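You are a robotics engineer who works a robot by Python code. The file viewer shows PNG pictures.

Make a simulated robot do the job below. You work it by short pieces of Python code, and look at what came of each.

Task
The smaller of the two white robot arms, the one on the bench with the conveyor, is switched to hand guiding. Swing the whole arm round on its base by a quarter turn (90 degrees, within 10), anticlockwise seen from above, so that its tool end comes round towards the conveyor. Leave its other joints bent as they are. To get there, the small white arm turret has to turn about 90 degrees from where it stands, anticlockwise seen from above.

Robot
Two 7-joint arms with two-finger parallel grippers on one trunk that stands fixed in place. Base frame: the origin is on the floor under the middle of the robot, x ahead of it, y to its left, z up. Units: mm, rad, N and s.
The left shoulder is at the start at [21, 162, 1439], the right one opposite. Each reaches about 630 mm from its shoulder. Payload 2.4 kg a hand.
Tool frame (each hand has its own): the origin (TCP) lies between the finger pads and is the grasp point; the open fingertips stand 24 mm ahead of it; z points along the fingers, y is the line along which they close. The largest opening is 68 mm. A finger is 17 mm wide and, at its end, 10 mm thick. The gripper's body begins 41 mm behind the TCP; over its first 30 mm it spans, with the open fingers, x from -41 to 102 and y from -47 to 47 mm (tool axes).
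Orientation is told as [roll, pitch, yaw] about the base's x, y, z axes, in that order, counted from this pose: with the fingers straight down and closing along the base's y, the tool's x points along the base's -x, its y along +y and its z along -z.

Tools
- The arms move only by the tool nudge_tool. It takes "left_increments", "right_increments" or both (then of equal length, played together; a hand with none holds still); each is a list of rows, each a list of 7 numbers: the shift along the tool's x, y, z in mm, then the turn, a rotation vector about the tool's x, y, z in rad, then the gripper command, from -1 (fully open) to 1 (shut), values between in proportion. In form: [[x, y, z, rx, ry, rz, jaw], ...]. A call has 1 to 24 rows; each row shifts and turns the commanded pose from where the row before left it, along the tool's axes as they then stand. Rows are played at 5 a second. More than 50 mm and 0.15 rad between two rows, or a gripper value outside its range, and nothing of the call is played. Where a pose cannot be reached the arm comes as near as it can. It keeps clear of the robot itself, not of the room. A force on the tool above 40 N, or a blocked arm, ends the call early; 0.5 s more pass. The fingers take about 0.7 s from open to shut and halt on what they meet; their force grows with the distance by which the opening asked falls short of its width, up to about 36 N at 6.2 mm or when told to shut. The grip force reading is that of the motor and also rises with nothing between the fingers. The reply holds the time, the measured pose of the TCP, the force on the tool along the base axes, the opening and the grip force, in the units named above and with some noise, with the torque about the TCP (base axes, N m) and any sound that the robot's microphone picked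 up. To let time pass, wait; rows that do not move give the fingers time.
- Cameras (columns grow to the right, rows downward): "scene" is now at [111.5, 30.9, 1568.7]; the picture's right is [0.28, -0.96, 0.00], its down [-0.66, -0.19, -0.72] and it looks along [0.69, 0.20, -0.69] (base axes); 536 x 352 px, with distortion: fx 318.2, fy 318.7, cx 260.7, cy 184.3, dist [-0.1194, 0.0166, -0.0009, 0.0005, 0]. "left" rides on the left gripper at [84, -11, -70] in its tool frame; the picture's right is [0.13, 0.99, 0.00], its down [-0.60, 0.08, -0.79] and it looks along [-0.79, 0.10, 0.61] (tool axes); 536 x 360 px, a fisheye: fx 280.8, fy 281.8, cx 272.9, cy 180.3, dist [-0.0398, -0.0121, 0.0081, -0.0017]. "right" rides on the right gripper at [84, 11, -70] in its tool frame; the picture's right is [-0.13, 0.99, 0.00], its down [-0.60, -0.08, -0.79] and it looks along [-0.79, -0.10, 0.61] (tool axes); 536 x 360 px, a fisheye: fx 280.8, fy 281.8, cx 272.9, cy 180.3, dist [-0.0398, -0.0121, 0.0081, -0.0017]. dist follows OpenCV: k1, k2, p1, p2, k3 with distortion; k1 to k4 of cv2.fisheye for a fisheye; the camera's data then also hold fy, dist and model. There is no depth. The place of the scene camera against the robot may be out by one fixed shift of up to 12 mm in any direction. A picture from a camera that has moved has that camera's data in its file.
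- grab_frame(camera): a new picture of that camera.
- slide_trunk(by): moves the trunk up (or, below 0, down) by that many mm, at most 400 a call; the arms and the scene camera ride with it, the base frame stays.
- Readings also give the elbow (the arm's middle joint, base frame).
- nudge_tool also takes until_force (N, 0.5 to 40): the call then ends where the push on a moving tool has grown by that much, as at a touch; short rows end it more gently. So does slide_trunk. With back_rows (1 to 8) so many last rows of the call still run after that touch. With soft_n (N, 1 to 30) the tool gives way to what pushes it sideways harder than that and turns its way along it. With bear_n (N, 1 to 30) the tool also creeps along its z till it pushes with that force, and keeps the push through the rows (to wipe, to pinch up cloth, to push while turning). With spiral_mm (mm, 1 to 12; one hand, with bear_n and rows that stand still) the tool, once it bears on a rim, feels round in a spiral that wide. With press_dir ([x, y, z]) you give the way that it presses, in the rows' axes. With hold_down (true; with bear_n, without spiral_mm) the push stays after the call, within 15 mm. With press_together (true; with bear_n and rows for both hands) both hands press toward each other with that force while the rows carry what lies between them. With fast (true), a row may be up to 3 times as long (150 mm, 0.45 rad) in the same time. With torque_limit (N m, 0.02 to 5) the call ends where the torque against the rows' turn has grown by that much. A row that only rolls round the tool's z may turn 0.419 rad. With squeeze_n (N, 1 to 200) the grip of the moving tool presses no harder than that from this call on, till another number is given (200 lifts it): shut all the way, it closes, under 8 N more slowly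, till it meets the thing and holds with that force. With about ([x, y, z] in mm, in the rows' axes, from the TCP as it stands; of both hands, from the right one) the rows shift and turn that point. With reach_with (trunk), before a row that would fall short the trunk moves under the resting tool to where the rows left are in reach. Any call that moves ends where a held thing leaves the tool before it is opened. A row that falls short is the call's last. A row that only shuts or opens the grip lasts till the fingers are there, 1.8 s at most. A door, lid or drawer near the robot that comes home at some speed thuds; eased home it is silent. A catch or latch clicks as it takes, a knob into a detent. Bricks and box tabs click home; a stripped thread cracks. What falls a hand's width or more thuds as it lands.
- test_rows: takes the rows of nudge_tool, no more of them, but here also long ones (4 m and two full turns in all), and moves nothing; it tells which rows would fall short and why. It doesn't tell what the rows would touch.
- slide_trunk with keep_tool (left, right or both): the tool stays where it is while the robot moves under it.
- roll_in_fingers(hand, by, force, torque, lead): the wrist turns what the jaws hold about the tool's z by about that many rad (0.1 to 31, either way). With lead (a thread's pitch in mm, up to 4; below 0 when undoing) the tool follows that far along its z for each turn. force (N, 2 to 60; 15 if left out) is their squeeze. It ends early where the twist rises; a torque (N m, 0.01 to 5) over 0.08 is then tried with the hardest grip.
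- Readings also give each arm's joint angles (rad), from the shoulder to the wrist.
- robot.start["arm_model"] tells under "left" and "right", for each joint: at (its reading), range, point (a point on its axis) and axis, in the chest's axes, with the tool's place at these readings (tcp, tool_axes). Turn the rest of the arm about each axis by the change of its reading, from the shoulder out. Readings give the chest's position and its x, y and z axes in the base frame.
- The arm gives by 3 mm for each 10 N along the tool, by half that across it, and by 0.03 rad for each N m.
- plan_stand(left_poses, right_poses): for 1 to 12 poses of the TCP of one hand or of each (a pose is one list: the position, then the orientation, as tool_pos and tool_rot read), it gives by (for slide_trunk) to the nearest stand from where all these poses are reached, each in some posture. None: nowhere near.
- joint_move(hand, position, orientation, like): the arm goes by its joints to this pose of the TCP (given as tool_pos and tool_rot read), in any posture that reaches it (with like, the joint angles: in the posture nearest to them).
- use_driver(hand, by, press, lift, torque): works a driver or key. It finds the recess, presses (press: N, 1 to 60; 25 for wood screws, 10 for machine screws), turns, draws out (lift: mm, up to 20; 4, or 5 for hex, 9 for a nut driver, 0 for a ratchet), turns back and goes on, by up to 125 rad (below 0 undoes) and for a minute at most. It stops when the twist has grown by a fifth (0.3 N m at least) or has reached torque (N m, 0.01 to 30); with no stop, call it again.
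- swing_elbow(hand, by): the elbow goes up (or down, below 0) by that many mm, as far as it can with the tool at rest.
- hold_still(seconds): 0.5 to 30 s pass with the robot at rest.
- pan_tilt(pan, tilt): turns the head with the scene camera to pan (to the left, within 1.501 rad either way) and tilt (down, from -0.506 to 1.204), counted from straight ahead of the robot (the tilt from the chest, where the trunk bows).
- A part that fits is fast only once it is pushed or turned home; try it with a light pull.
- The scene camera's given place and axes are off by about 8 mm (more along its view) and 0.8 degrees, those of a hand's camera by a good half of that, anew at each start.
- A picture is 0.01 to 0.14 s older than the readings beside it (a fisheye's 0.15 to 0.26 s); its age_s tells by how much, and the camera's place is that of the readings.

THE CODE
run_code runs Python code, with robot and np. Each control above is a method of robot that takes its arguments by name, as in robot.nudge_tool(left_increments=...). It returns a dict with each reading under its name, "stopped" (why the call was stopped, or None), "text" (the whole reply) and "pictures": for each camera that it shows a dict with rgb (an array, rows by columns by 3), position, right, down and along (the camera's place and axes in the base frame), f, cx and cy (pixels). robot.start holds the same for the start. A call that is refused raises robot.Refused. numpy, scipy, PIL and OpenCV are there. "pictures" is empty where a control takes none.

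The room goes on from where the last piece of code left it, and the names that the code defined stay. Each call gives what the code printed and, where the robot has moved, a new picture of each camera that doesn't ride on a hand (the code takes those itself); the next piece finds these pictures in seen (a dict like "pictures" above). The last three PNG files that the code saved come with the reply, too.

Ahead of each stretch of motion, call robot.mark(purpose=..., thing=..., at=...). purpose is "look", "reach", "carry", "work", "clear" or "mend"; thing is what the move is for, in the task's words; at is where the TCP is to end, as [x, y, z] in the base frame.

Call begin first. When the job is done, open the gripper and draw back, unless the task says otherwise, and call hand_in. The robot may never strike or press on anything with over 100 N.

Request:
begin()

```text
The code runs in /workdir/runs/start0.
time_s: 0.0
left_tool_pos: [187.5, 268.5, 1403.9]
left_tool_rot: [0.0, 0.001, 0.0]
left_force: [0.4, 0.7, 0.6]
left_torque: [0.0, 0.0, -0.02]
left_opening: 67.9
left_grip_force: 0.0
left_joint angles: [0.419, 1.676, 0.225, 2.313, -1.04, 1.953, -2.306]
left_elbow: [32.3, 399.4, 1476.7]
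right_tool_pos: [224.0, 38.2, 1380.2]
right_tool_rot: [0.002, 0.0, 0.0]
right_force: [0.3, -1.1, 0.2]
right_torque: [0.0, -0.02, 0.04]
right_opening: 68.1
right_grip_force: 0.0
right_joint angles: [1.906, 0.195, -1.407, 1.958, -1.189, 1.648, -1.335]
right_elbow: [249.1, -181.4, 1518.1]
trunk travel left (down, up): [-651.0, 198.0]
chest position: [4.7, 2.6, 1438.2]
chest axes: [[1.0, -0.0002, -0.0087], [0.0002, 1.0, -0.0021], [0.0087, 0.0021, 1.0]]
head pan, tilt: [0.284, 0.759]
at 0 s; pictures: scene
```

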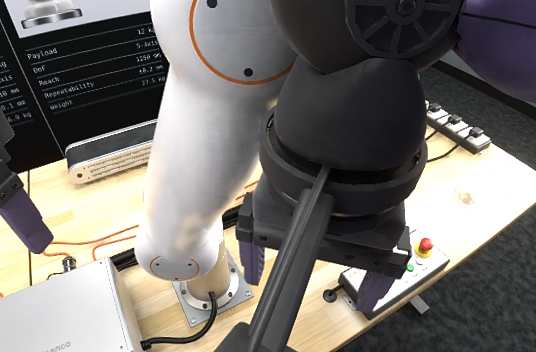

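```python
from PIL import Image
import json
def save(p,name,s=2):
    im=Image.fromarray(p['rgb']); im=im.resize((im.width*s,im.height*s),Image.LANCZOS); im.save(name)
print(robot.start.keys())
print(robot.start['arm_model'])
P={}
for c in ['scene','left','right']:
    r=robot.grab_frame(camera=c)
    p=r['pictures'][c]; P[c]=p
    print(c,{k:v for k,v in p.items() if k!='rgb'})
    save(p,c+'0.png')
```

```text
dict_keys(['stopped', 'text', 'time_s', 'left_tool_pos', 'left_tool_rot', 'left_force', 'left_torque', 'left_opening', 'left_grip_force', 'left_joint angles', 'left_elbow', 'right_tool_pos', 'right_tool_rot', 'right_force', 'right_torque', 'right_opening', 'right_grip_force', 'right_joint angles', 'right_elbow', 'trunk travel left (down, up)', 'chest position', 'chest axes', 'head pan, tilt', 'pictures', 'arm_model'])
{'left': {'at': [0.41888, 1.67517, 0.2248, 2.31221, -1.03987, 1.95337, -2.30523], 'range': [[-1.15192, 2.96706], [-0.40143, 2.56563], [-2.56563, 2.56563], [0.03491, 2.51327], [-2.86234, 2.86234], [-2.00713, 2.00713], [-3.00197, 3.00197]], 'point': [[15.6, 98.1, 0.5], [15.6, 159.3, 0.6], [12.6, 230.6, 7.6], [26.3, 396.5, 39.6], [83.3, 366.6, 78.8], [176.1, 263.0, 135.6], [176.7, 263.2, 80.6]], 'axis': [[0.0, -1.0, -0.0021], [0.9123, -0.0008, 0.4096], [0.0427, -0.9944, -0.0971], [0.6004, 0.1032, -0.793], [-0.6177, 0.6896, -0.378], [0.7419, 0.6704, 0.0105], [-0.0112, -0.0033, 0.9999]], 'slides': [False, False, False, False, False, False, False], 'tcp': [177.9, 263.6, -30.4], 'tool_axes': [[-0.9999, -0.0003, -0.0112], [-0.0004, 1.0, 0.0033], [0.0112, 0.0033, -0.9999]]}, 'right': {'at': [1.90555, 0.19478, -1.40761, 1.95878, -1.18892, 1.64742, -1.33518], 'range': [[-1.15192, 2.96706], [-0.40143, 2.56563], [-2.56563, 2.56563], [0.03491, 2.51327], [-2.86234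, 2.86234], [-2.00713, 2.00713], [-3.00197, 3.00197]], 'point': [[15.6, -104.1, 0.1], [15.6, -165.2, 0.0], [82.1, -179.1, 23.3], [240.4, -186.3, 83.4], [247.6, -112.9, 99.0], [212.6, 32.6, 111.0], [213.2, 32.9, 56.0]], 'axis': [[0.0, -1.0, -0.0021], [0.3315, 0.0019, -0.9435], [0.9256, -0.1941, 0.3248], [-0.3567, -0.1613, 0.9202], [-0.2333, 0.9692, 0.0795], [-0.9724, -0.233, -0.0128], [0.0117, 0.0059, -0.9999]], 'slides': [False, False, False, False, False, False, False], 'tcp': [214.5, 33.6, -55.0], 'tool_axes': [[-0.9999, 0.0004, -0.0117], [0.0003, 1.0, 0.0059], [0.0117, 0.0059, -0.9999]]}}
scene {'position': array([ 111.5,   30.9, 1568.7]), 'right': array([ 0.2808, -0.9598,  0.0011]), 'down': array([-0.6631, -0.1949, -0.7227]), 'along': array([ 0.6938,  0.2022, -0.6912]), 'f': 318.2, 'cx': 260.7, 'cy': 184.3, 'fy': 318.7, 'dist': array([-0.1194,  0.0166, -0.0009,  0.0005,  0.    ]), 'model': 'radial', 'age_s': 0.111}
left {'position': array([ 104.2,  258.5, 1474.2]), 'right': array([-1.294e-01,  9.916e-01, -7.000e-04]), 'down': array([0.6038, 0.0794, 0.7931]), 'along': array([ 0.7865,  0.1023, -0.609 ]), 'f': 280.8, 'cx': 272.9, 'cy': 180.3, 'fy': 281.8, 'dist': array([-0.0398, -0.0121,  0.0081, -0.0017]), 'model': 'fisheye', 'age_s': 0.22}
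right {'position': array([ 139.8,   49.2, 1450.7]), 'right': array([0.1306, 0.9914, 0.0013]), 'down': array([ 0.6032, -0.0805,  0.7936]), 'along': array([ 0.7868, -0.1029, -0.6086]), 'f': 280.8, 'cx': 272.9, 'cy': 180.3, 'fy': 281.8, 'dist': array([-0.0398, -0.0121,  0.0081, -0.0017]), 'model': 'fisheye', 'age_s': 0.165}
at 0 s; pictures: scene0.png, left0.png, right0.png
```

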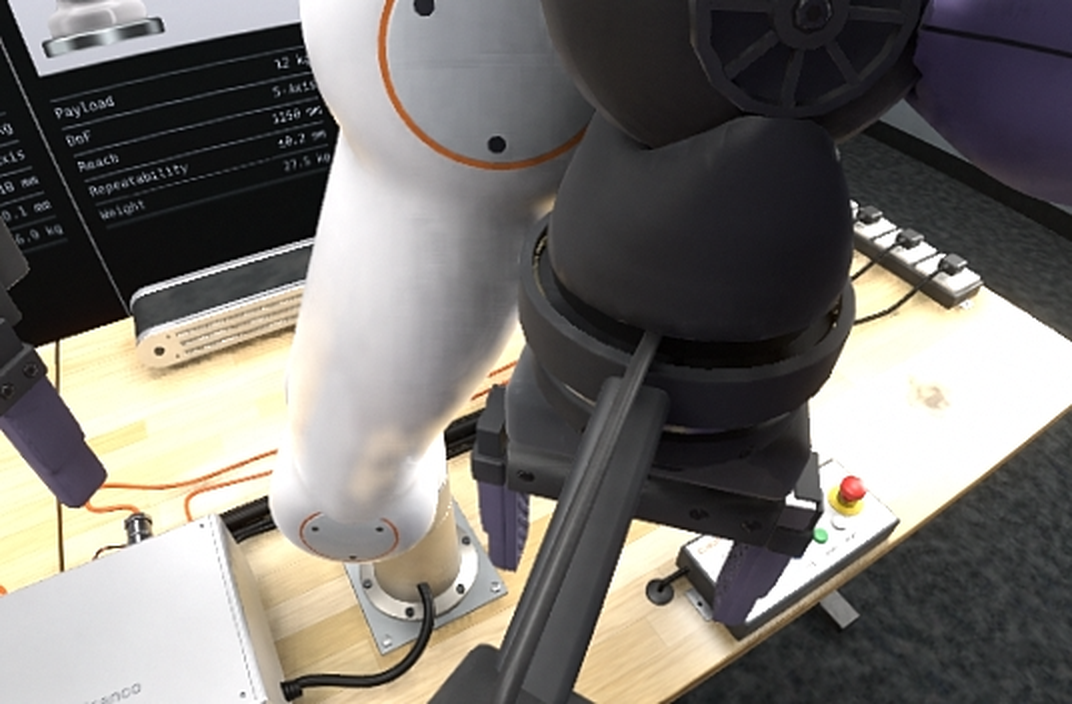

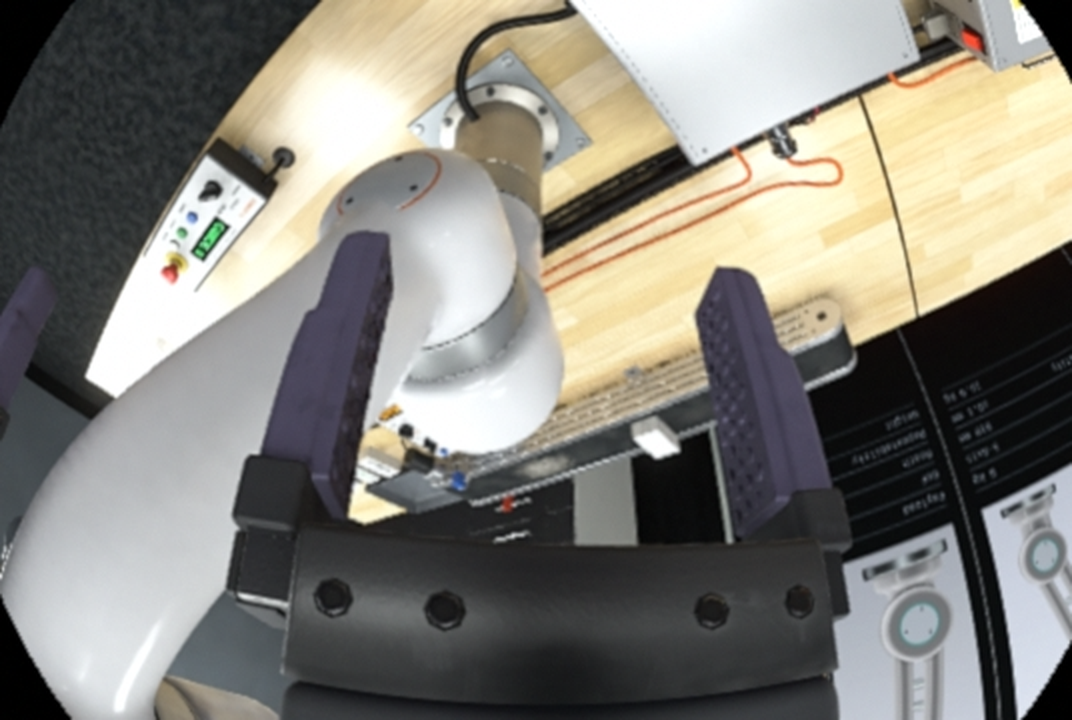

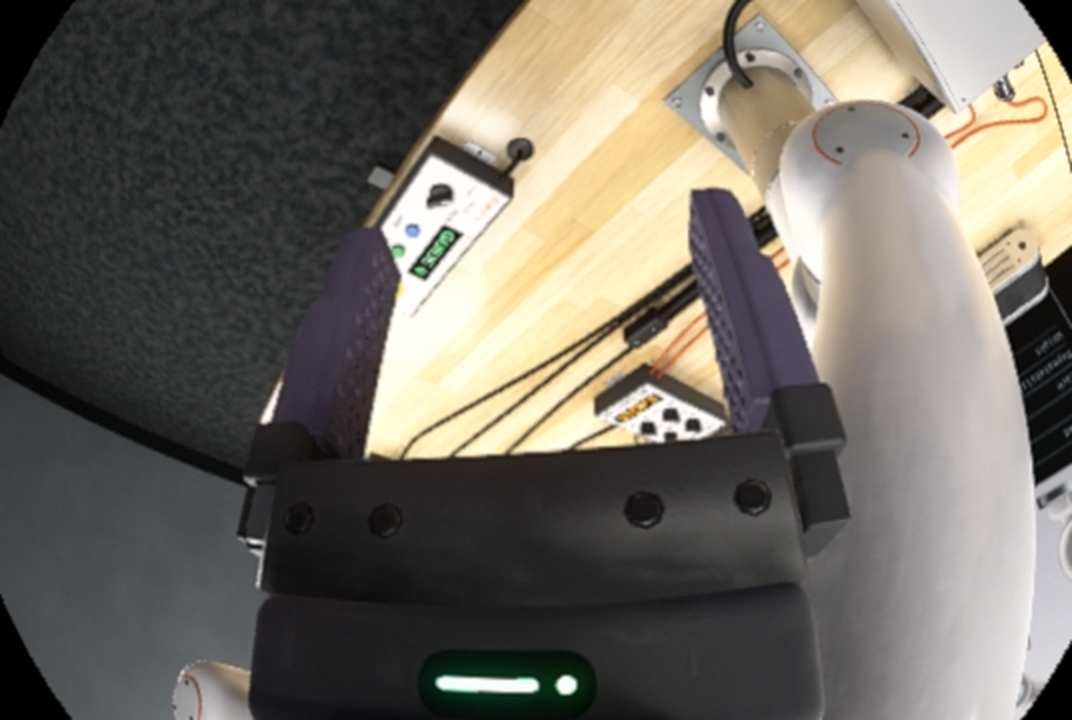

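```python
import cv2
def ray(p,u,v):
    K=np.array([[p['f'],0,p['cx']],[0,p['fy'],p['cy']],[0,0,1.]])
    pt=np.array([[[u,v]]],float)
    if p['model']=='fisheye':
        n=cv2.fisheye.undistortPoints(pt,K,np.array(p['dist'],float))[0,0]
    else:
        n=cv2.undistortPointsIter(pt,K,np.array(p['dist'],float),None,None,(cv2.TERM_CRITERIA_COUNT|cv2.TERM_CRITERIA_EPS,100,1e-9))[0,0]
    d=n[0]*p['right']+n[1]*p['down']+p['along']
    return np.array(p['position'],float),d/np.linalg.norm(d)
def proj(p,X):
    X=np.atleast_2d(np.array(X,float))-p['position']
    c=np.stack([X@p['right'],X@p['down'],X@p['along']],1)
    if p['model']=='fisheye':
        r=np.hypot(c[:,0],c[:,1]); th=np.arctan2(r,c[:,2]); k=p['dist']
        td=th*(1+k[0]*th**2+k[1]*th**4+k[2]*th**6+k[3]*th**8)
        x=c[:,0]/r*td;y=c[:,1]/r*td
    else:
        x=c[:,0]/c[:,2];y=c[:,1]/c[:,2];k=p['dist'];r2=x*x+y*y
        s=1+k[0]*r2+k[1]*r2*r2
        x,y=x*s+2*k[2]*x*y+k[3]*(r2+2*x*x),y*s+k[2]*(r2+2*y*y)+2*k[3]*x*y
    return np.stack([p['f']*x+p['cx'],p['fy']*y+p['cy']],1)
def tri(*obs):
    A=np.zeros((3,3));b=np.zeros(3);R=[]
    for p,u,v in obs:
        o,d=ray(p,u,v);M=np.eye(3)-np.outer(d,d);A+=M;b+=M@o;R.append((o,M))
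    X=np.linalg.solve(A,b)
    return X.round(1),[round(float(np.linalg.norm(M@(X-o))),1) for o,M in R]
def onz(p,u,v,z):
    o,d=ray(p,u,v);return (o+d*(z-o[2])/d[2]).round(1)
robot.mark(purpose="look",thing="the small white robot arm",at=[224,38,1380])
r=robot.pan_tilt(pan=0.0,tilt=0.25)
print(r['text'])
S1=robot.grab_frame(camera='scene')['pictures']['scene']; save(S1,'s1.png')
```

```text
time_s: 1.3
left_tool_pos: [188.0, 268.5, 1403.8]
left_tool_rot: [-0.002, 0.003, 0.0]
left_force: [0.5, 0.6, -0.1]
left_torque: [-0.05, 0.0, -0.01]
left_opening: 67.9
left_grip_force: 0.0
left_joint angles: [0.414, 1.681, 0.225, 2.311, -1.04, 1.948, -2.309]
left_elbow: [35.1, 398.8, 1476.0]
right_tool_pos: [224.0, 38.3, 1380.3]
right_tool_rot: [0.0, 0.002, 0.0]
right_force: [0.3, -0.6, -0.1]
right_torque: [-0.01, 0.0, 0.03]
right_opening: 68.1
right_grip_force: 0.1
right_joint angles: [1.906, 0.194, -1.407, 1.957, -1.189, 1.649, -1.335]
right_elbow: [249.1, -181.4, 1518.1]
trunk travel left (down, up): [-651.0, 198.0]
chest position: [4.7, 2.6, 1438.2]
chest axes: [[1.0, 0.0, -0.0087], [0.0, 1.0, -0.0021], [0.0087, 0.0021, 1.0]]
head pan, tilt: [0.0, 0.251]
at 1 s; pictures: scene, s1.png
```

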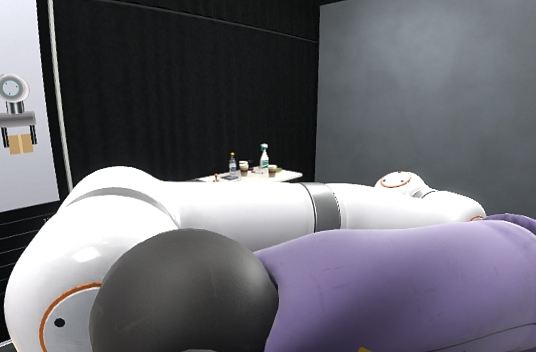

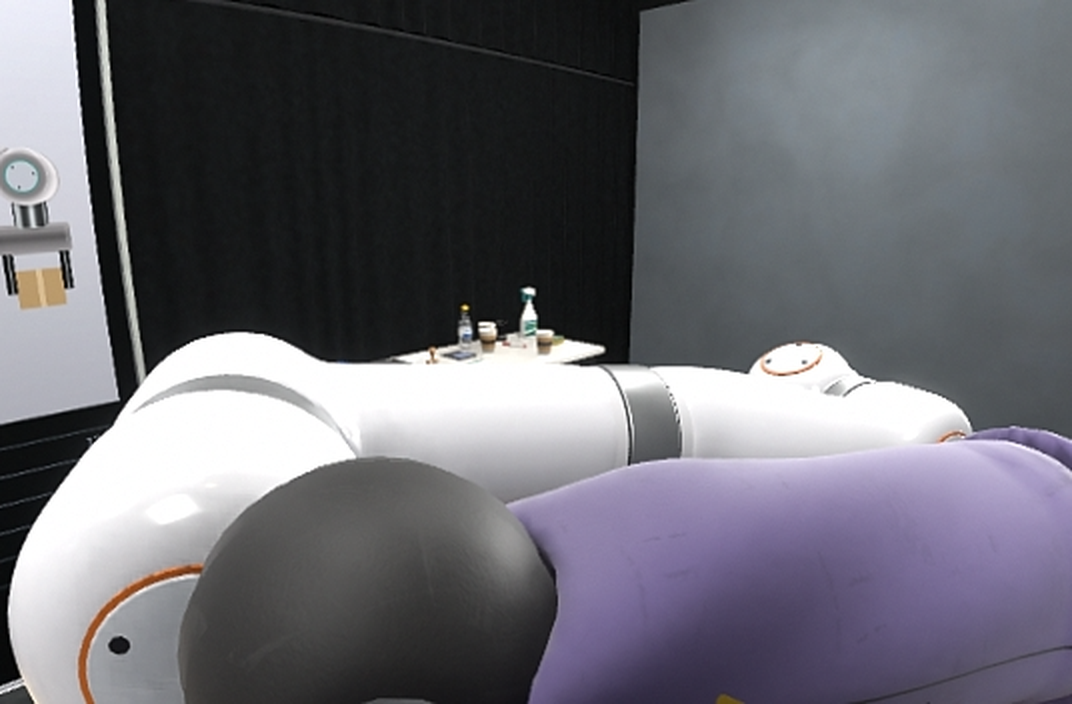

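```python
def crop(p,box,name,s=6,grid=True):
    from PIL import ImageDraw
    im=Image.fromarray(p['rgb']).crop(box); im=im.resize((im.width*s,im.height*s),Image.BICUBIC)
    d=ImageDraw.Draw(im)
    if grid:
        for x in range((box[0]+9)//10*10,box[2],10):
            X=(x-box[0]+.5)*s; d.line([X,0,X,8],fill='red'); d.text((X+2,8),str(x),fill='red')
        for y in range((box[1]+9)//10*10,box[3],10):
            Y=(y-box[1]+.5)*s; d.line([0,Y,8,Y],fill='red'); d.text((10,Y-5),str(y),fill='red')
    im.save(name)
S0,L0,R0=P['scene'],P['left'],P['right']
crop(S0,(130,230,270,340),'a.png',7)
crop(L0,(150,10,310,130),'b.png',6)
crop(R0,(320,0,480,120),'c.png',6)
print(S1['position'],S1['along'])
```

```text
[ 132.1    3.3 1624.3] [ 0.9678 -0.0013 -0.2516]
at 1 s; pictures: a.png, b.png, c.png
```

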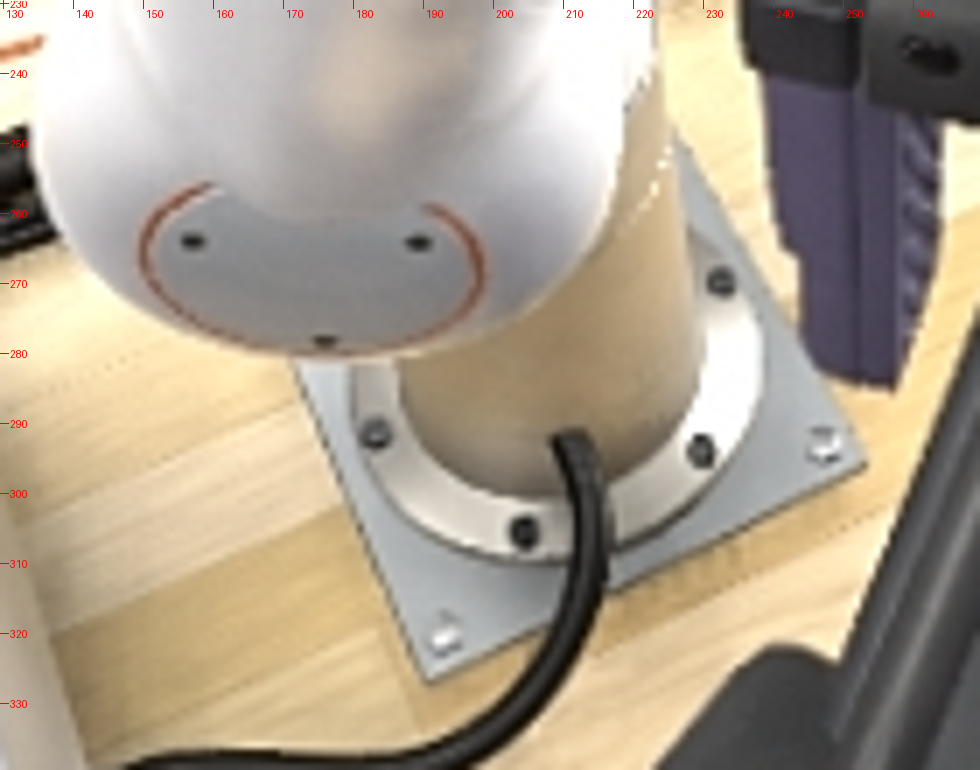

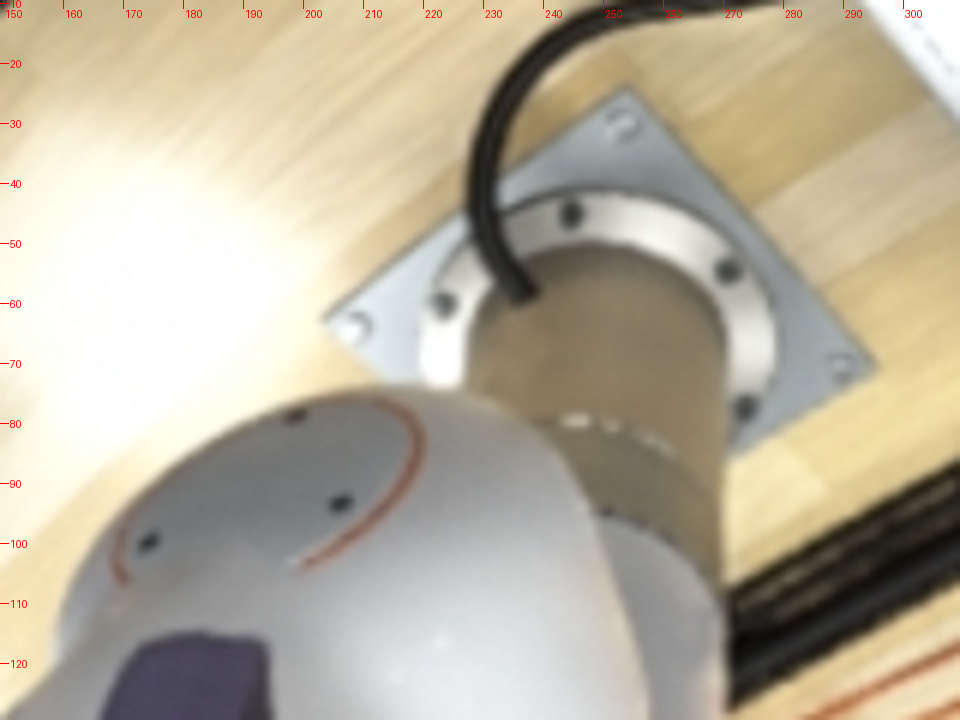

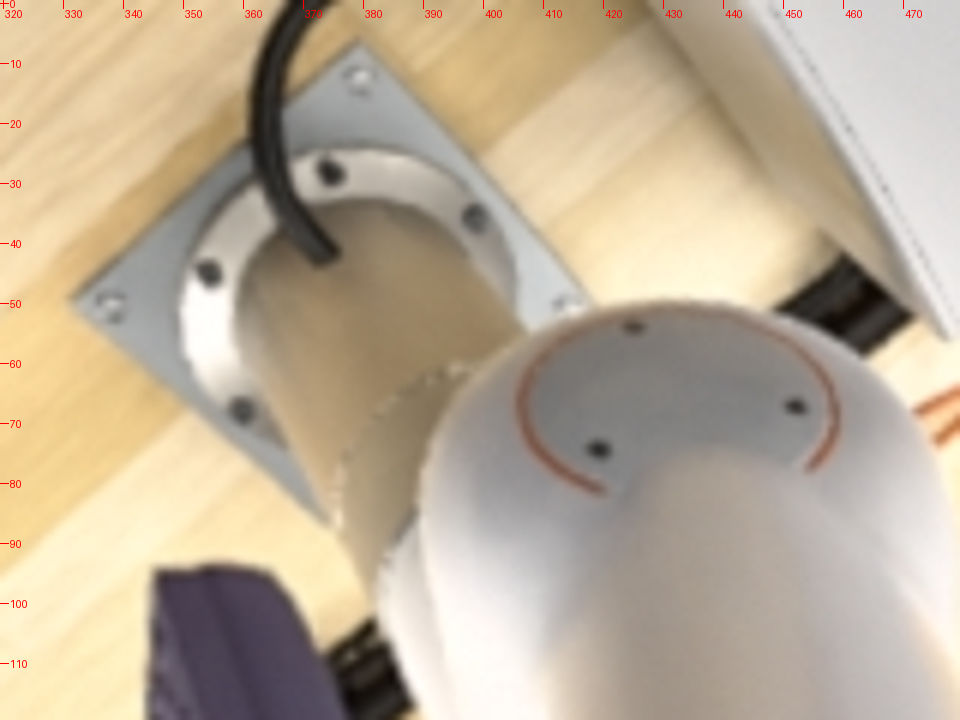

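```python
def a(x,y): return (S0,130+x/7-.5,230+y/7-.5)
def b(x,y): return (L0,150+x/6-.5,10+y/6-.5)
def c(x,y): return (R0,320+x/6-.5,0+y/6-.5)
F={
'pl_near':[a(444,637),b(622,125),c(360,78)],
'pl_right':[a(824,446),b(355,328),c(110,306)],
'pl_left':[b(842,368),c(568,305)],
'fb1':[a(524,531),b(571,214),c(331,173)],
'fb2':[a(702,452),b(444,304),c(209,273)],
'fb3':[a(721,282),c(242,411)],
'fb0':[a(376,434),b(728,270),c(476,217)],
'cap_bot':[a(324,341),b(295,416),c(634,327)],
'cap_l':[a(192,241),b(341,503),c(796,406)],
'cap_r':[a(418,243),b(149,542),c(598,449)],
}
T={}
for k,v in F.items():
    T[k]=tri(*v)[0];print(k,tri(*v), tri(*v[-2:]))
print('plate center',(T['pl_right']+T['pl_left'])/2,(T['fb0']+T['fb3'])/2, T['fb0']+T['fb2']-T['fb1'])
print('elbow screw',tri((S0,424/2,7/2),(S1,119/2,645/2)))
```

```text
pl_near (array([330.3, 245.6, 903.9]), [5.0, 2.6, 7.5]) (array([327.3, 245.3, 904.8]), [5.0, 5.0])
pl_right (array([420. , 153. , 911.5]), [5.8, 2.3, 8.1]) (array([415.5, 152.9, 913.8]), [5.1, 5.1])
pl_left (array([417.9, 337.8, 906. ]), [6.4, 6.4]) (array([417.9, 337.8, 906. ]), [6.4, 6.4])
fb1 (array([363.5, 231.5, 916.8]), [5.8, 1.7, 7.5]) (array([359.7, 231.1, 918.3]), [4.6, 4.6])
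fb2 (array([404. , 187.7, 918. ]), [5.8, 2.1, 7.9]) (array([399.8, 187.4, 919.9]), [5.0, 5.0])
fb3 (array([670.9, 303.1, 551.3]), [2.6, 2.6]) (array([670.9, 303.1, 551.3]), [2.6, 2.6])
fb0 (array([380.4, 289.8, 915.3]), [5.7, 2.7, 8.4]) (array([376.6, 289. , 916.6]), [5.5, 5.5])
cap_bot (array([ 275.7,  195.3, 1201.2]), [4.6, 2.9, 7.3]) (array([ 272.1,  195.6, 1203. ]), [5.0, 5.0])
cap_l (array([ 270.6,  211. , 1235.7]), [4.3, 3.4, 7.5]) (array([ 267.2,  211.2, 1237.2]), [5.3, 5.3])
cap_r (array([ 283.4,  174.2, 1232.9]), [4.6, 3.2, 7.6]) (array([ 279.6,  174.8, 1234.7]), [5.2, 5.2])
plate center [418.95 245.4  908.75] [525.65 296.45 733.3 ] [420.9 246.  916.5]
elbow screw (array([ 237.2,   87.7, 1536.8]), [0.0, 0.0])
at 1 s; pictures: none, as the robot has not moved
```

```python
r=robot.pan_tilt(pan=0.7,tilt=0.55)
S2=robot.grab_frame(camera='scene')['pictures']['scene']; save(S2,'s2.png')
print({k:v for k,v in S2.items() if k!='rgb'})
```

```text
{'position': array([ 100.2,   73.4, 1590.5]), 'right': array([ 6.436e-01, -7.654e-01, -4.000e-04]), 'down': array([-0.4027, -0.3382, -0.8506]), 'along': array([ 0.6509,  0.5476, -0.5258]), 'f': 318.2, 'cx': 260.7, 'cy': 184.3, 'fy': 318.7, 'dist': array([-0.1194,  0.0166, -0.0009,  0.0005,  0.    ]), 'model': 'radial', 'age_s': 0.124}
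at 3 s; pictures: scene, s2.png
```

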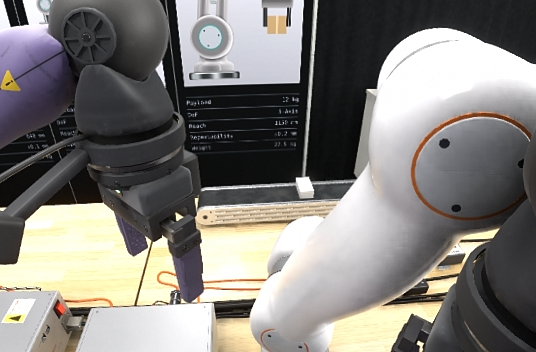

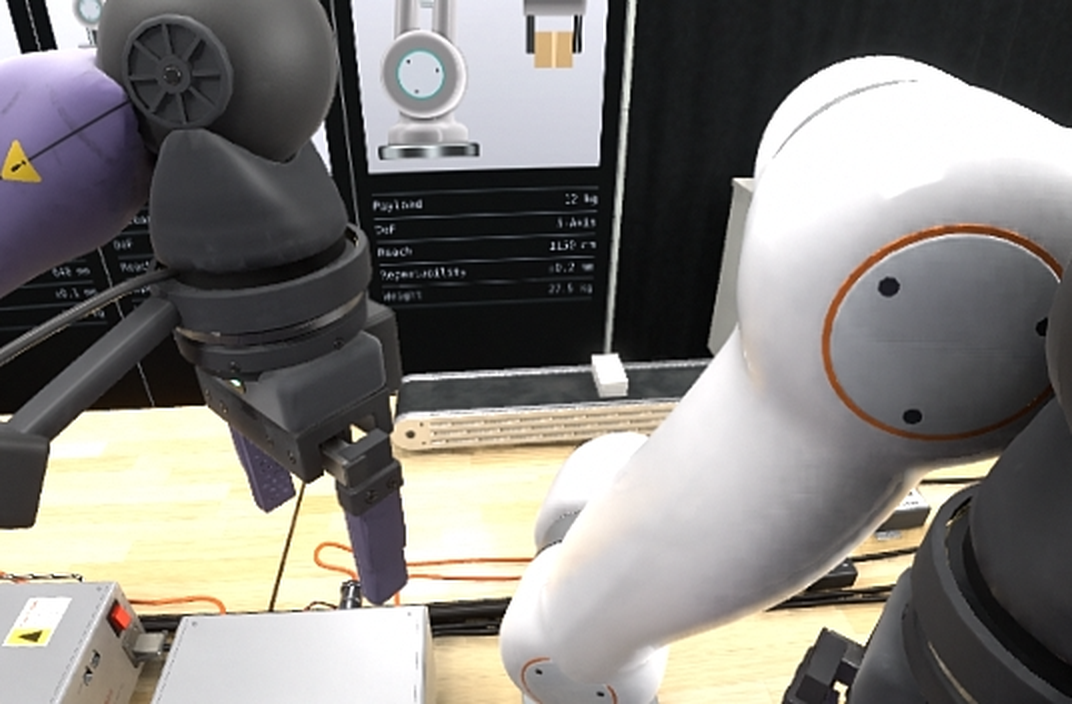

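```python
def h(p,x,y): return (p,x/2-.25,y/2-.25)
print('top',tri(h(S0,424,7),h(S1,119,645),h(S2,888,287)),tri(h(S1,119,645),h(S2,888,287)))
print('bot',tri(h(S0,497,144),h(S2,912,416)))
print('capl',tri(a(192,241),h(S2,539,671)),proj(S2,T['cap_l'])*2,proj(S2,T['cap_r'])*2)
print('conv',tri(h(S0,160,351),h(L0,822,316),h(S2,411,434),h(R0,1022,245)))
from scipy.spatial.transform import Rotation as Rot
R_0=np.diag([-1.,1,-1])
def rpy2R(e): return Rot.from_euler('xyz',e).as_matrix()@R_0
def R2rpy(R): return Rot.from_matrix(R@R_0.T).as_euler('xyz')
def frame(z,x):
    z=np.array(z,float);z/=np.linalg.norm(z);x=np.array(x,float);x-=z*(x@z);x/=np.linalg.norm(x)
    return np.stack([x,np.cross(z,x),z],1)
for z in [1220,1500]:
  for x in [550,600,650,700,750,800]:
    R=frame([1,0,-.05],[0,0,1])
    try:
        r=robot.plan_stand(left_poses=[[x,200,z]+list(R2rpy(R))]);print(x,z,r['text'])
    except Exception as e: print(e)
```

```text
top (array([ 239.5,   89.5, 1536.5]), [0.6, 1.2, 1.6]) (array([ 239. ,   89.7, 1536.9]), [1.4, 1.4])
bot (array([ 251.2,   77.8, 1503.5]), [0.4, 0.4])
capl (array([ 272.4,  206.1, 1244.5]), [1.3, 1.3]) [[528.91979005 678.04165901]] [[590.72967277 701.25787482]]
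conv (array([623.9, 760.2, 935.7]), [3.2, 4.5, 5.7, 12.7])
550 1220 by: -200.0
600 1220 by: -200.0
650 1220 by: None
700 1220 by: None
750 1220 by: None
800 1220 by: None
550 1500 by: 0.0
600 1500 by: 0.0
650 1500 by: None
700 1500 by: None
750 1500 by: None
800 1500 by: None
at 3 s; pictures: scene
```

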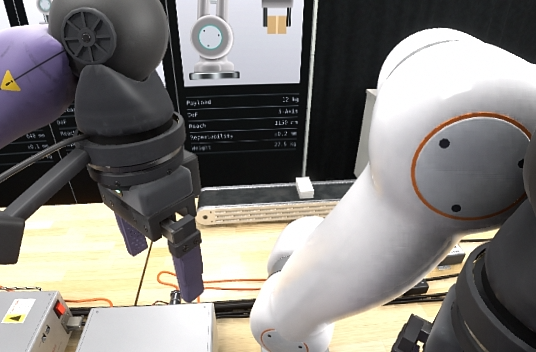

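```python
from scipy.spatial.transform import Slerp
def rows_from(p0,R0_,poses,jaw):
    rows=[];p,R=np.array(p0,float),R0_
    for i,(q,Q) in enumerate(poses):
        j=jaw[i] if hasattr(jaw,'__len__') else jaw
        rows.append([float(v) for v in list(R.T@(np.array(q)-p))+list(Rot.from_matrix(R.T@Q).as_rotvec())+[j]])
        p,R=np.array(q,float),Q
    return rows
def line(p0,Ra,p1,Rb,n,ease=True):
    sl=Slerp([0,1],Rot.from_matrix([Ra,Rb]));out=[]
    for i in range(1,n+1):
        t=i/n
        if ease: t=0.5*t+0.5*(3*t*t-2*t**3)
        t=min(t,1.)
        out.append((np.array(p0)*(1-t)+np.array(p1)*t,sl(t).as_matrix()))
    return out
def pose(r,hand): return np.array(r[hand+'_tool_pos'],float),rpy2R(r[hand+'_tool_rot'])
last=robot.start
pr,Rr=pose(last,'right')
rowsR=rows_from(pr,Rr,line(pr,Rr,[190,-230,1230],Rr,10),-1)
print(robot.test_rows(right_increments=rowsR)['text'])
print('box top corner',tri(h(S0,216,516),h(L0,696,166),h(R0,958,112),h(S2,427,606)))
print('box top corner2',tri(h(L0,919,59),h(S2,182,618)))
print('wrist cap',tri(h(R0,186,700),h(S1,955,448)))
print('bench edge',onz(R0,265,0,900),onz(R0,140,190,900))
```

```text
right hand would fall short: row 6, 7, 8, 9, 10 (row 6: joint 4 at its end (1 is at the shoulder); short by 29.0 mm and 0.0 rad; the last pose is in reach with the trunk moved by 50.0 mm; with reach_with the robot looks for a place from which the rows are in reach)
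box top corner (array([ 361.7,  434.7, 1020.6]), [1.5, 4.8, 11.1, 7.1])
box top corner2 (array([182.9, 648.2, 990.9]), [0.9, 0.9])
wrist cap (array([ 491.8, -276.7, 1478.4]), [0.7, 0.7])
bench edge [285.7  15.3 900. ] [ 845.  -539.8  900. ]
at 3 s; pictures: scene
```

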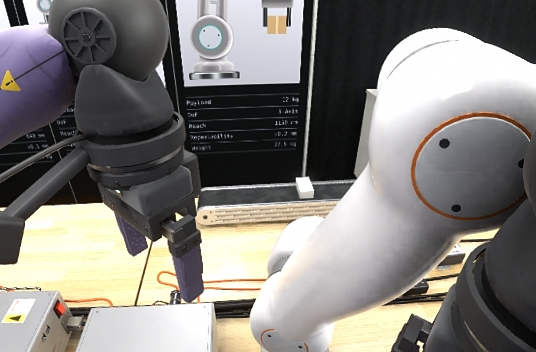

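```python
for tgt in ([230,-260,1180],[240,-260,1200],[220,-250,1130],[250,-260,1200],[200,-250,1100]):
    rowsR=rows_from(pr,Rr,line(pr,Rr,tgt,Rr,12),-1)
    print(tgt,robot.test_rows(right_increments=rowsR)['text'])
```

```text
[230, -260, 1180] every row is in reach
[240, -260, 1200] every row is in reach
[220, -250, 1130] every row is in reach
[250, -260, 1200] every row is in reach
[200, -250, 1100] every row is in reach
at 3 s; pictures: scene
```

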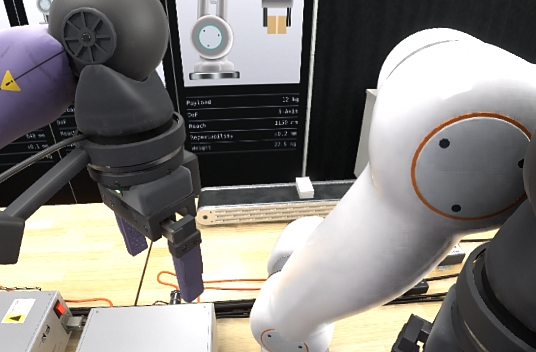

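```python
robot.mark(purpose="clear",thing="the small white robot arm",at=[230,-260,1180])
rowsR=rows_from(pr,Rr,line(pr,Rr,[230,-260,1180],Rr,12),-1)
last=robot.nudge_tool(right_increments=rowsR);print(last['text'])
R1=robot.grab_frame(camera='right')['pictures']['right'];save(R1,'r1.png')
S3=robot.grab_frame(camera='scene')['pictures']['scene'];save(S3,'s3.png')
robot.mark(purpose="look",thing="the small white robot arm",at=[230,-260,1180])
last=robot.pan_tilt(pan=0.0,tilt=0.65)
S4=robot.grab_frame(camera='scene')['pictures']['scene'];save(S4,'s4.png')
```

```text
time_s: 6.3
left_tool_pos: [186.3, 266.4, 1404.7]
left_tool_rot: [0.0, 0.003, 0.0]
left_force: [-0.9, 0.0, -0.2]
left_torque: [0.02, -0.03, -0.01]
left_opening: 67.9
left_grip_force: 0.2
left_joint angles: [0.417, 1.672, 0.222, 2.306, -1.044, 1.957, -2.313]
left_elbow: [30.1, 401.9, 1478.2]
right_tool_pos: [228.9, -260.9, 1181.3]
right_tool_rot: [0.002, 0.0, 0.0]
right_force: [0.1, 0.5, 0.8]
right_torque: [0.0, -0.01, -0.02]
right_opening: 68.1
right_grip_force: 0.1
right_joint angles: [1.328, 1.477, -1.751, 2.258, -1.869, 1.258, -2.309]
right_elbow: [68.0, -397.1, 1421.1]
right joints allow a turn about the tool's z of: [5.236, -0.698]
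trunk travel left (down, up): [-651.0, 198.0]
chest position: [5.7, -0.0, 1438.0]
chest axes: [[1.0, 0.0, -0.0079], [0.0, 1.0, -0.0001], [0.0079, 0.0001, 1.0]]
head pan, tilt: [0.7, 0.55]
at 8 s; pictures: scene, r1.png, s3.png, s4.png
```

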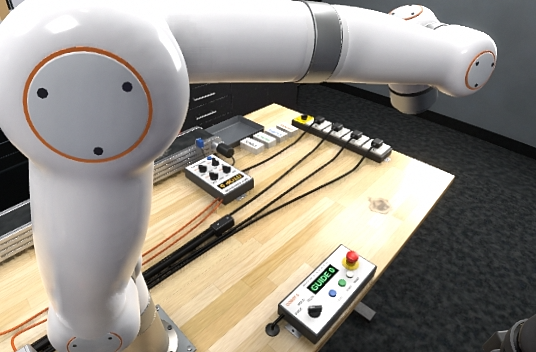

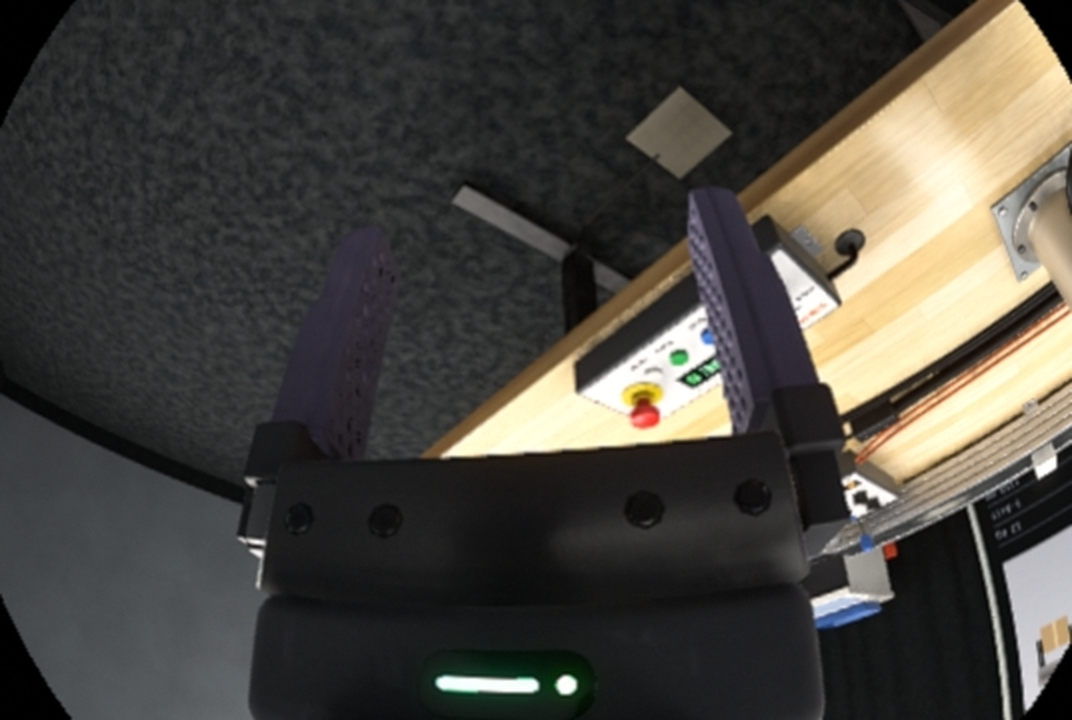

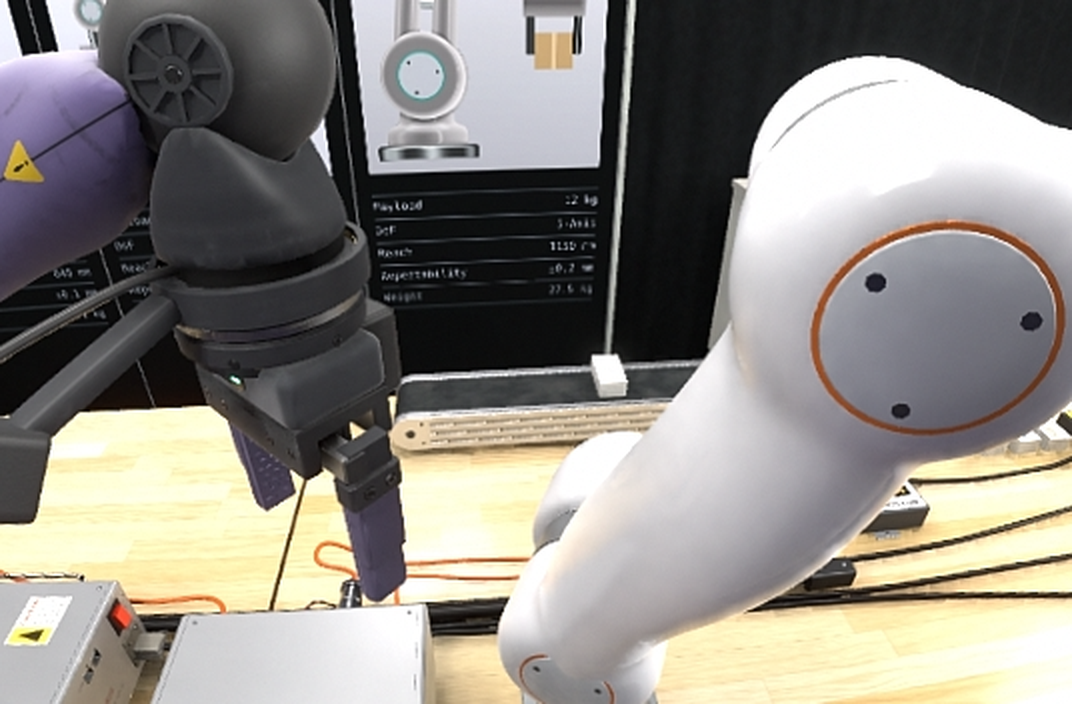

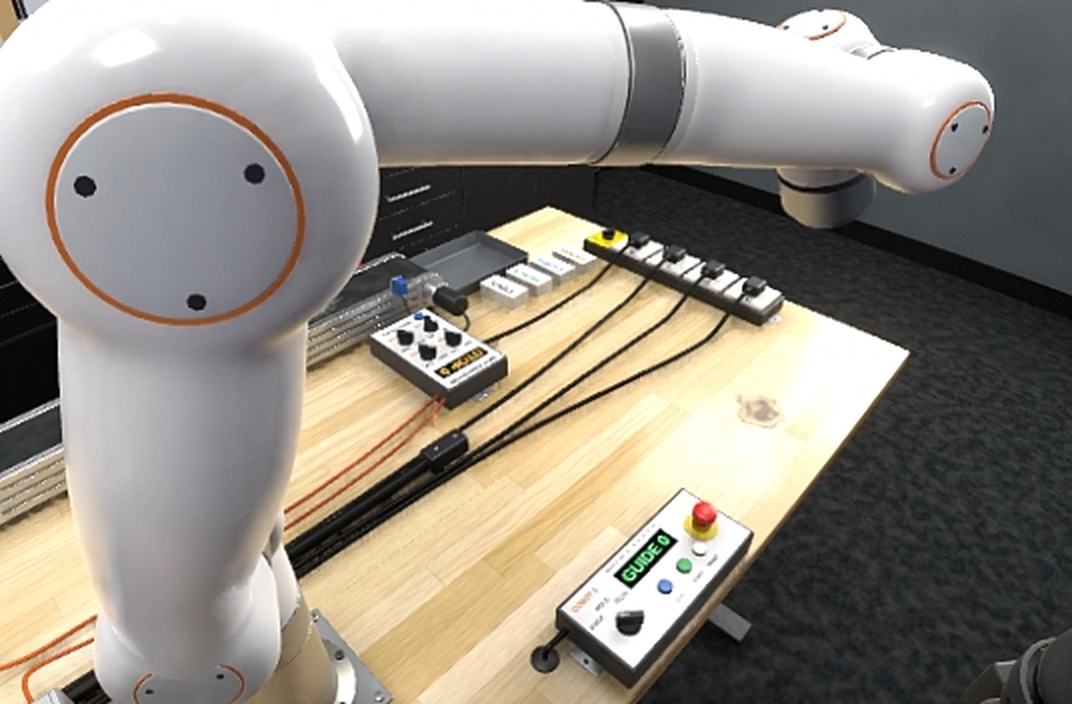

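```python
def dark(p,x,y,r=4):
    u,v=x/2-.25,y/2-.25
    g=p['rgb'].astype(float).mean(2)
    for _ in range(3):
        i0,j0=int(round(v)),int(round(u))
        ys,xs=np.mgrid[max(i0-r,0):min(i0+r+1,g.shape[0]),max(j0-r,0):min(j0+r+1,g.shape[1])]
        w=g[ys,xs];th=(np.percentile(w,75)+w.min())/2+0.15*(np.percentile(w,75)-w.min())
        w=np.clip(th-w,0,None);u=(w*xs).sum()/w.sum();v=(w*ys).sum()/w.sum()
    return (p,u,v)
F['e1']=[dark(S0,424,7,7),dark(S1,119,645,8),dark(S2,888,287,8),dark(S3,875,282,8),dark(S4,85,186,8)]
F['e2']=[dark(S3,1031,321,8),dark(S4,254,173,8)]
F['e3']=[dark(S0,497,144,7),dark(S2,912,416,7),dark(S3,901,411,7),dark(S4,196,302,7)]
F['cap_l']=F['cap_l'][:3]+[dark(S2,539,671,2),dark(S3,537,668,2),dark(S4,149,691,2)]
F['cap_r']=F['cap_r'][:3]+[dark(S2,601,693,2),dark(S3,598,691,2),dark(S4,220,677,2)]
F['fb3']=F['fb3'][:2]+[dark(S4,339,655,3)]
F['pl_right']=F['pl_right'][:3]+[h(R1,1002,211),h(S4,380,697)]
F['pl_far']=[h(R1,1023,272),h(S4,316,617)]
F['conv']=[h(S0,160,351),h(L0,822,316),h(S2,411,434),h(R0,1022,245)]
F['box']=[h(S0,216,516),h(L0,696,166),h(R0,958,112),h(S2,427,606)]
F['green']=[h(S0,820,536),h(L0,182,233),h(R0,398,250),h(R1,679,357),h(S4,683,566)]
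F['blue']=[h(L0,192,217),h(R0,413,230),h(S4,665,586)]
cams={id(p):k for k,ps in dict(s=[S0,S1,S2,S3,S4],l=[L0],r=[R0,R1]).items() for p in ps}
def corr(p,d):
    M=np.stack([p['right'],p['down'],p['along']],1)
    q=dict(p);q['position']=p['position']+M@d[:3]+(d[6:9] if len(d)>6 else 0);M2=M@Rot.from_rotvec(d[3:6]).as_matrix()
    q['right'],q['down'],q['along']=M2.T
    return q
from scipy.optimize import least_squares
def BA(F):
    names=list(F);X0=np.array([tri(*F[k])[0] for k in names])
    def unpack(x): return dict(s=x[:9],l=x[9:15],r=x[15:21]),x[21:].reshape(-1,3)
    sig=np.array([5,5,7,.009,.009,.009,5,5,5]+[3,3,4,.005,.005,.005]*2)
    def res(x):
        D,X=unpack(x);out=[x[:21]/sig];cache={}
        for k,Xk in zip(names,X):
            for p,u,v in F[k]:
                if id(p) not in cache: cache[id(p)]=corr(p,D[cams[id(p)]])
                out.append((proj(cache[id(p)],Xk)[0]-[u,v])/0.6)
        return np.concatenate(out)
    s=least_squares(res,np.r_[np.zeros(21),X0.ravel()],x_scale=np.r_[sig,np.ones(X0.size)*5],loss='soft_l1')
    D,X=unpack(s.x);print('rms',np.sqrt(np.mean(s.fun[21:]**2))*.6,'max',np.abs(s.fun[21:]).max()*.6)
    return D,dict(zip(names,X))
D,X=BA(F)
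np.set_printoptions(suppress=True,precision=3)
print(D)
for k in X: print(k,X[k].round(1))
print((X['pl_near']+X['pl_far'])/2,(X['pl_left']+X['pl_right'])/2,(X['fb0']+X['fb3'])/2,X['fb0']+X['fb2']-X['fb1'])
for t in (['e1','e2','e3'],['cap_l','cap_r','cap_bot']):
    A=np.array([X[k] for k in t]);n=np.cross(A[1]-A[0],A[2]-A[0]);n/=np.linalg.norm(n);print(A.mean(0),n,np.degrees(np.arctan2(n[1],n[0])))
crop(S4,(270,235,390,345),'a.png',8,False)
crop(S4,(370,0,510,125),'b.png',7)
```

```text
rms 0.32831601817223943 max 1.7016259914794318
{'s': array([-6.204,  1.132,  1.65 , -0.005,  0.008,  0.007, -2.576,  2.376,
       -0.07 ]), 'l': array([-1.882, -3.82 ,  2.906,  0.   ,  0.001,  0.001]), 'r': array([ 1.02 ,  5.982, -1.902, -0.002, -0.002,  0.011])}
pl_near [325.2 245.4 917.9]
pl_right [414.7 154.4 919.8]
pl_left [415.4 335.7 918.3]
fb1 [358.  231.6 929.6]
fb2 [398.2 188.6 929. ]
fb3 [451.9 200.5 937. ]
fb0 [374.3 288.  929.3]
cap_bot [ 272.   196.5 1207.7]
cap_l [ 266.9  211.6 1241.9]
cap_r [ 279.8  175.8 1238.1]
e1 [ 238.1   97.  1533.5]
e2 [ 249.4   64.9 1530.4]
e3 [ 242.6   83.5 1502.5]
pl_far [504.5 242.  919.1]
conv [607.8 738.2 955. ]
box [ 354.9  428.3 1033.7]
green [ 549.1 -183.   954.8]
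blue [ 523.8 -156.7  953.3]
[414.861 243.685 918.487] [415.048 245.042 919.079] [413.12  244.227 933.154] [414.454 245.066 928.751]
[ 243.354   81.81  1522.138] [ 0.943  0.333 -0.007] 19.448455064918388
[ 272.887  194.611 1229.233] [ 0.94   0.342 -0.01 ] 19.97576952350541
at 8 s; pictures: a.png, b.png
```

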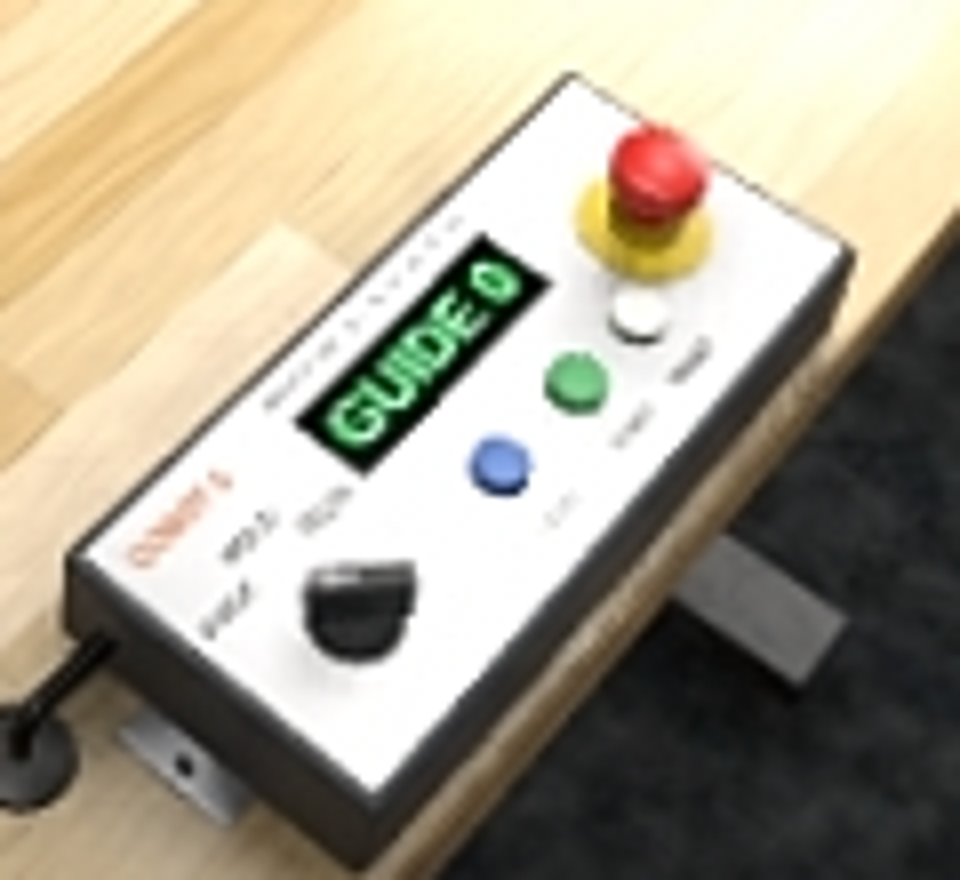

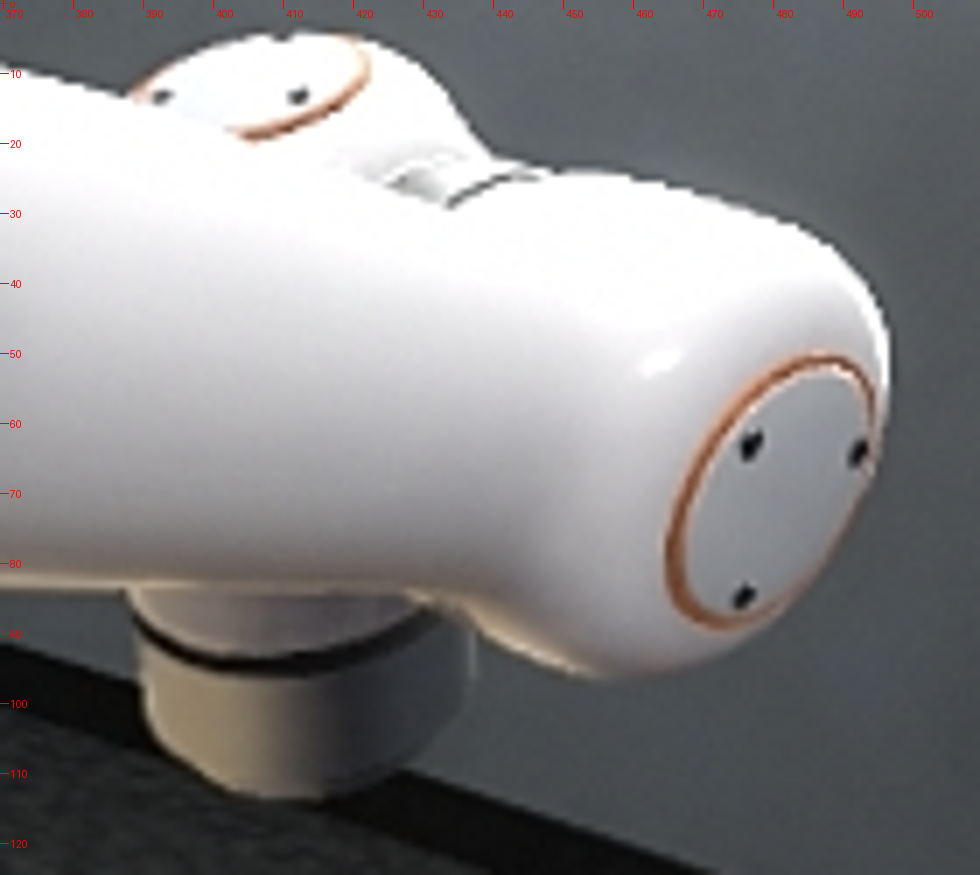

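```python
B=np.array([415.,245.,0]);TH0=np.radians(-70.4);ZS=1229.
def W(rho,o,z,th=TH0):
    u=np.array([np.cos(th),np.sin(th),0]);n=np.array([np.sin(th),-np.cos(th),0])
    return B+rho*u+o*n+np.array([0,0,z])
def Wi(P_,th=TH0):
    u=np.array([np.cos(th),np.sin(th),0]);n=np.array([np.sin(th),-np.cos(th),0]);d=P_-B
    return np.array([d@u,d@n,d[2]])
for k in ['e1','e2','e3','cap_l','cap_r','cap_bot']: print(k,Wi(X[k]))
from PIL import ImageDraw
def overlay(p,cam,curves,name,box=None,s=3):
    q=corr(p,D[cam]);box=box or (0,0,p['rgb'].shape[1],p['rgb'].shape[0])
    im=Image.fromarray(p['rgb']).crop(box);im=im.resize((im.width*s,im.height*s),Image.BICUBIC);d=ImageDraw.Draw(im)
    for pts,col in curves:
        uv=(proj(q,pts)-box[:2]+.5)*s
        if len(uv)==1: d.ellipse([*(uv[0]-3),*(uv[0]+3)],outline=col)
        else: d.line([tuple(x) for x in uv],fill=col)
    im.save(name)
def circ(rho,o,z,r,th=TH0): return [W(rho+r*np.cos(t),o,z+r*np.sin(t),th) for t in np.linspace(0,2*np.pi,60)]
cv=[(circ(0,o,ZS,r),c_) for o,r,c_ in [(151,30,'red'),(140,45,'blue'),(125,52,'green'),(105,54,'magenta'),(80,54,'cyan'),(60,50,'red'),(45,50,'blue')]]
overlay(L0,'l',cv,'a.png',(130,50,310,240),5)
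overlay(S0,'s',cv,'b.png',(110,160,260,310),6)
overlay(S3,'s',cv,'c.png',(220,200,370,352),6)
```

```text
e1 [  80.049  216.322 1533.527]
e2 [ 114.121  216.433 1530.402]
e3 [  94.296  216.572 1502.484]
cap_l [ -18.19   150.772 1241.923]
cap_r [  19.829  150.561 1238.066]
cap_bot [  -2.247  151.011 1207.71 ]
at 8 s; pictures: a.png, b.png, c.png
```

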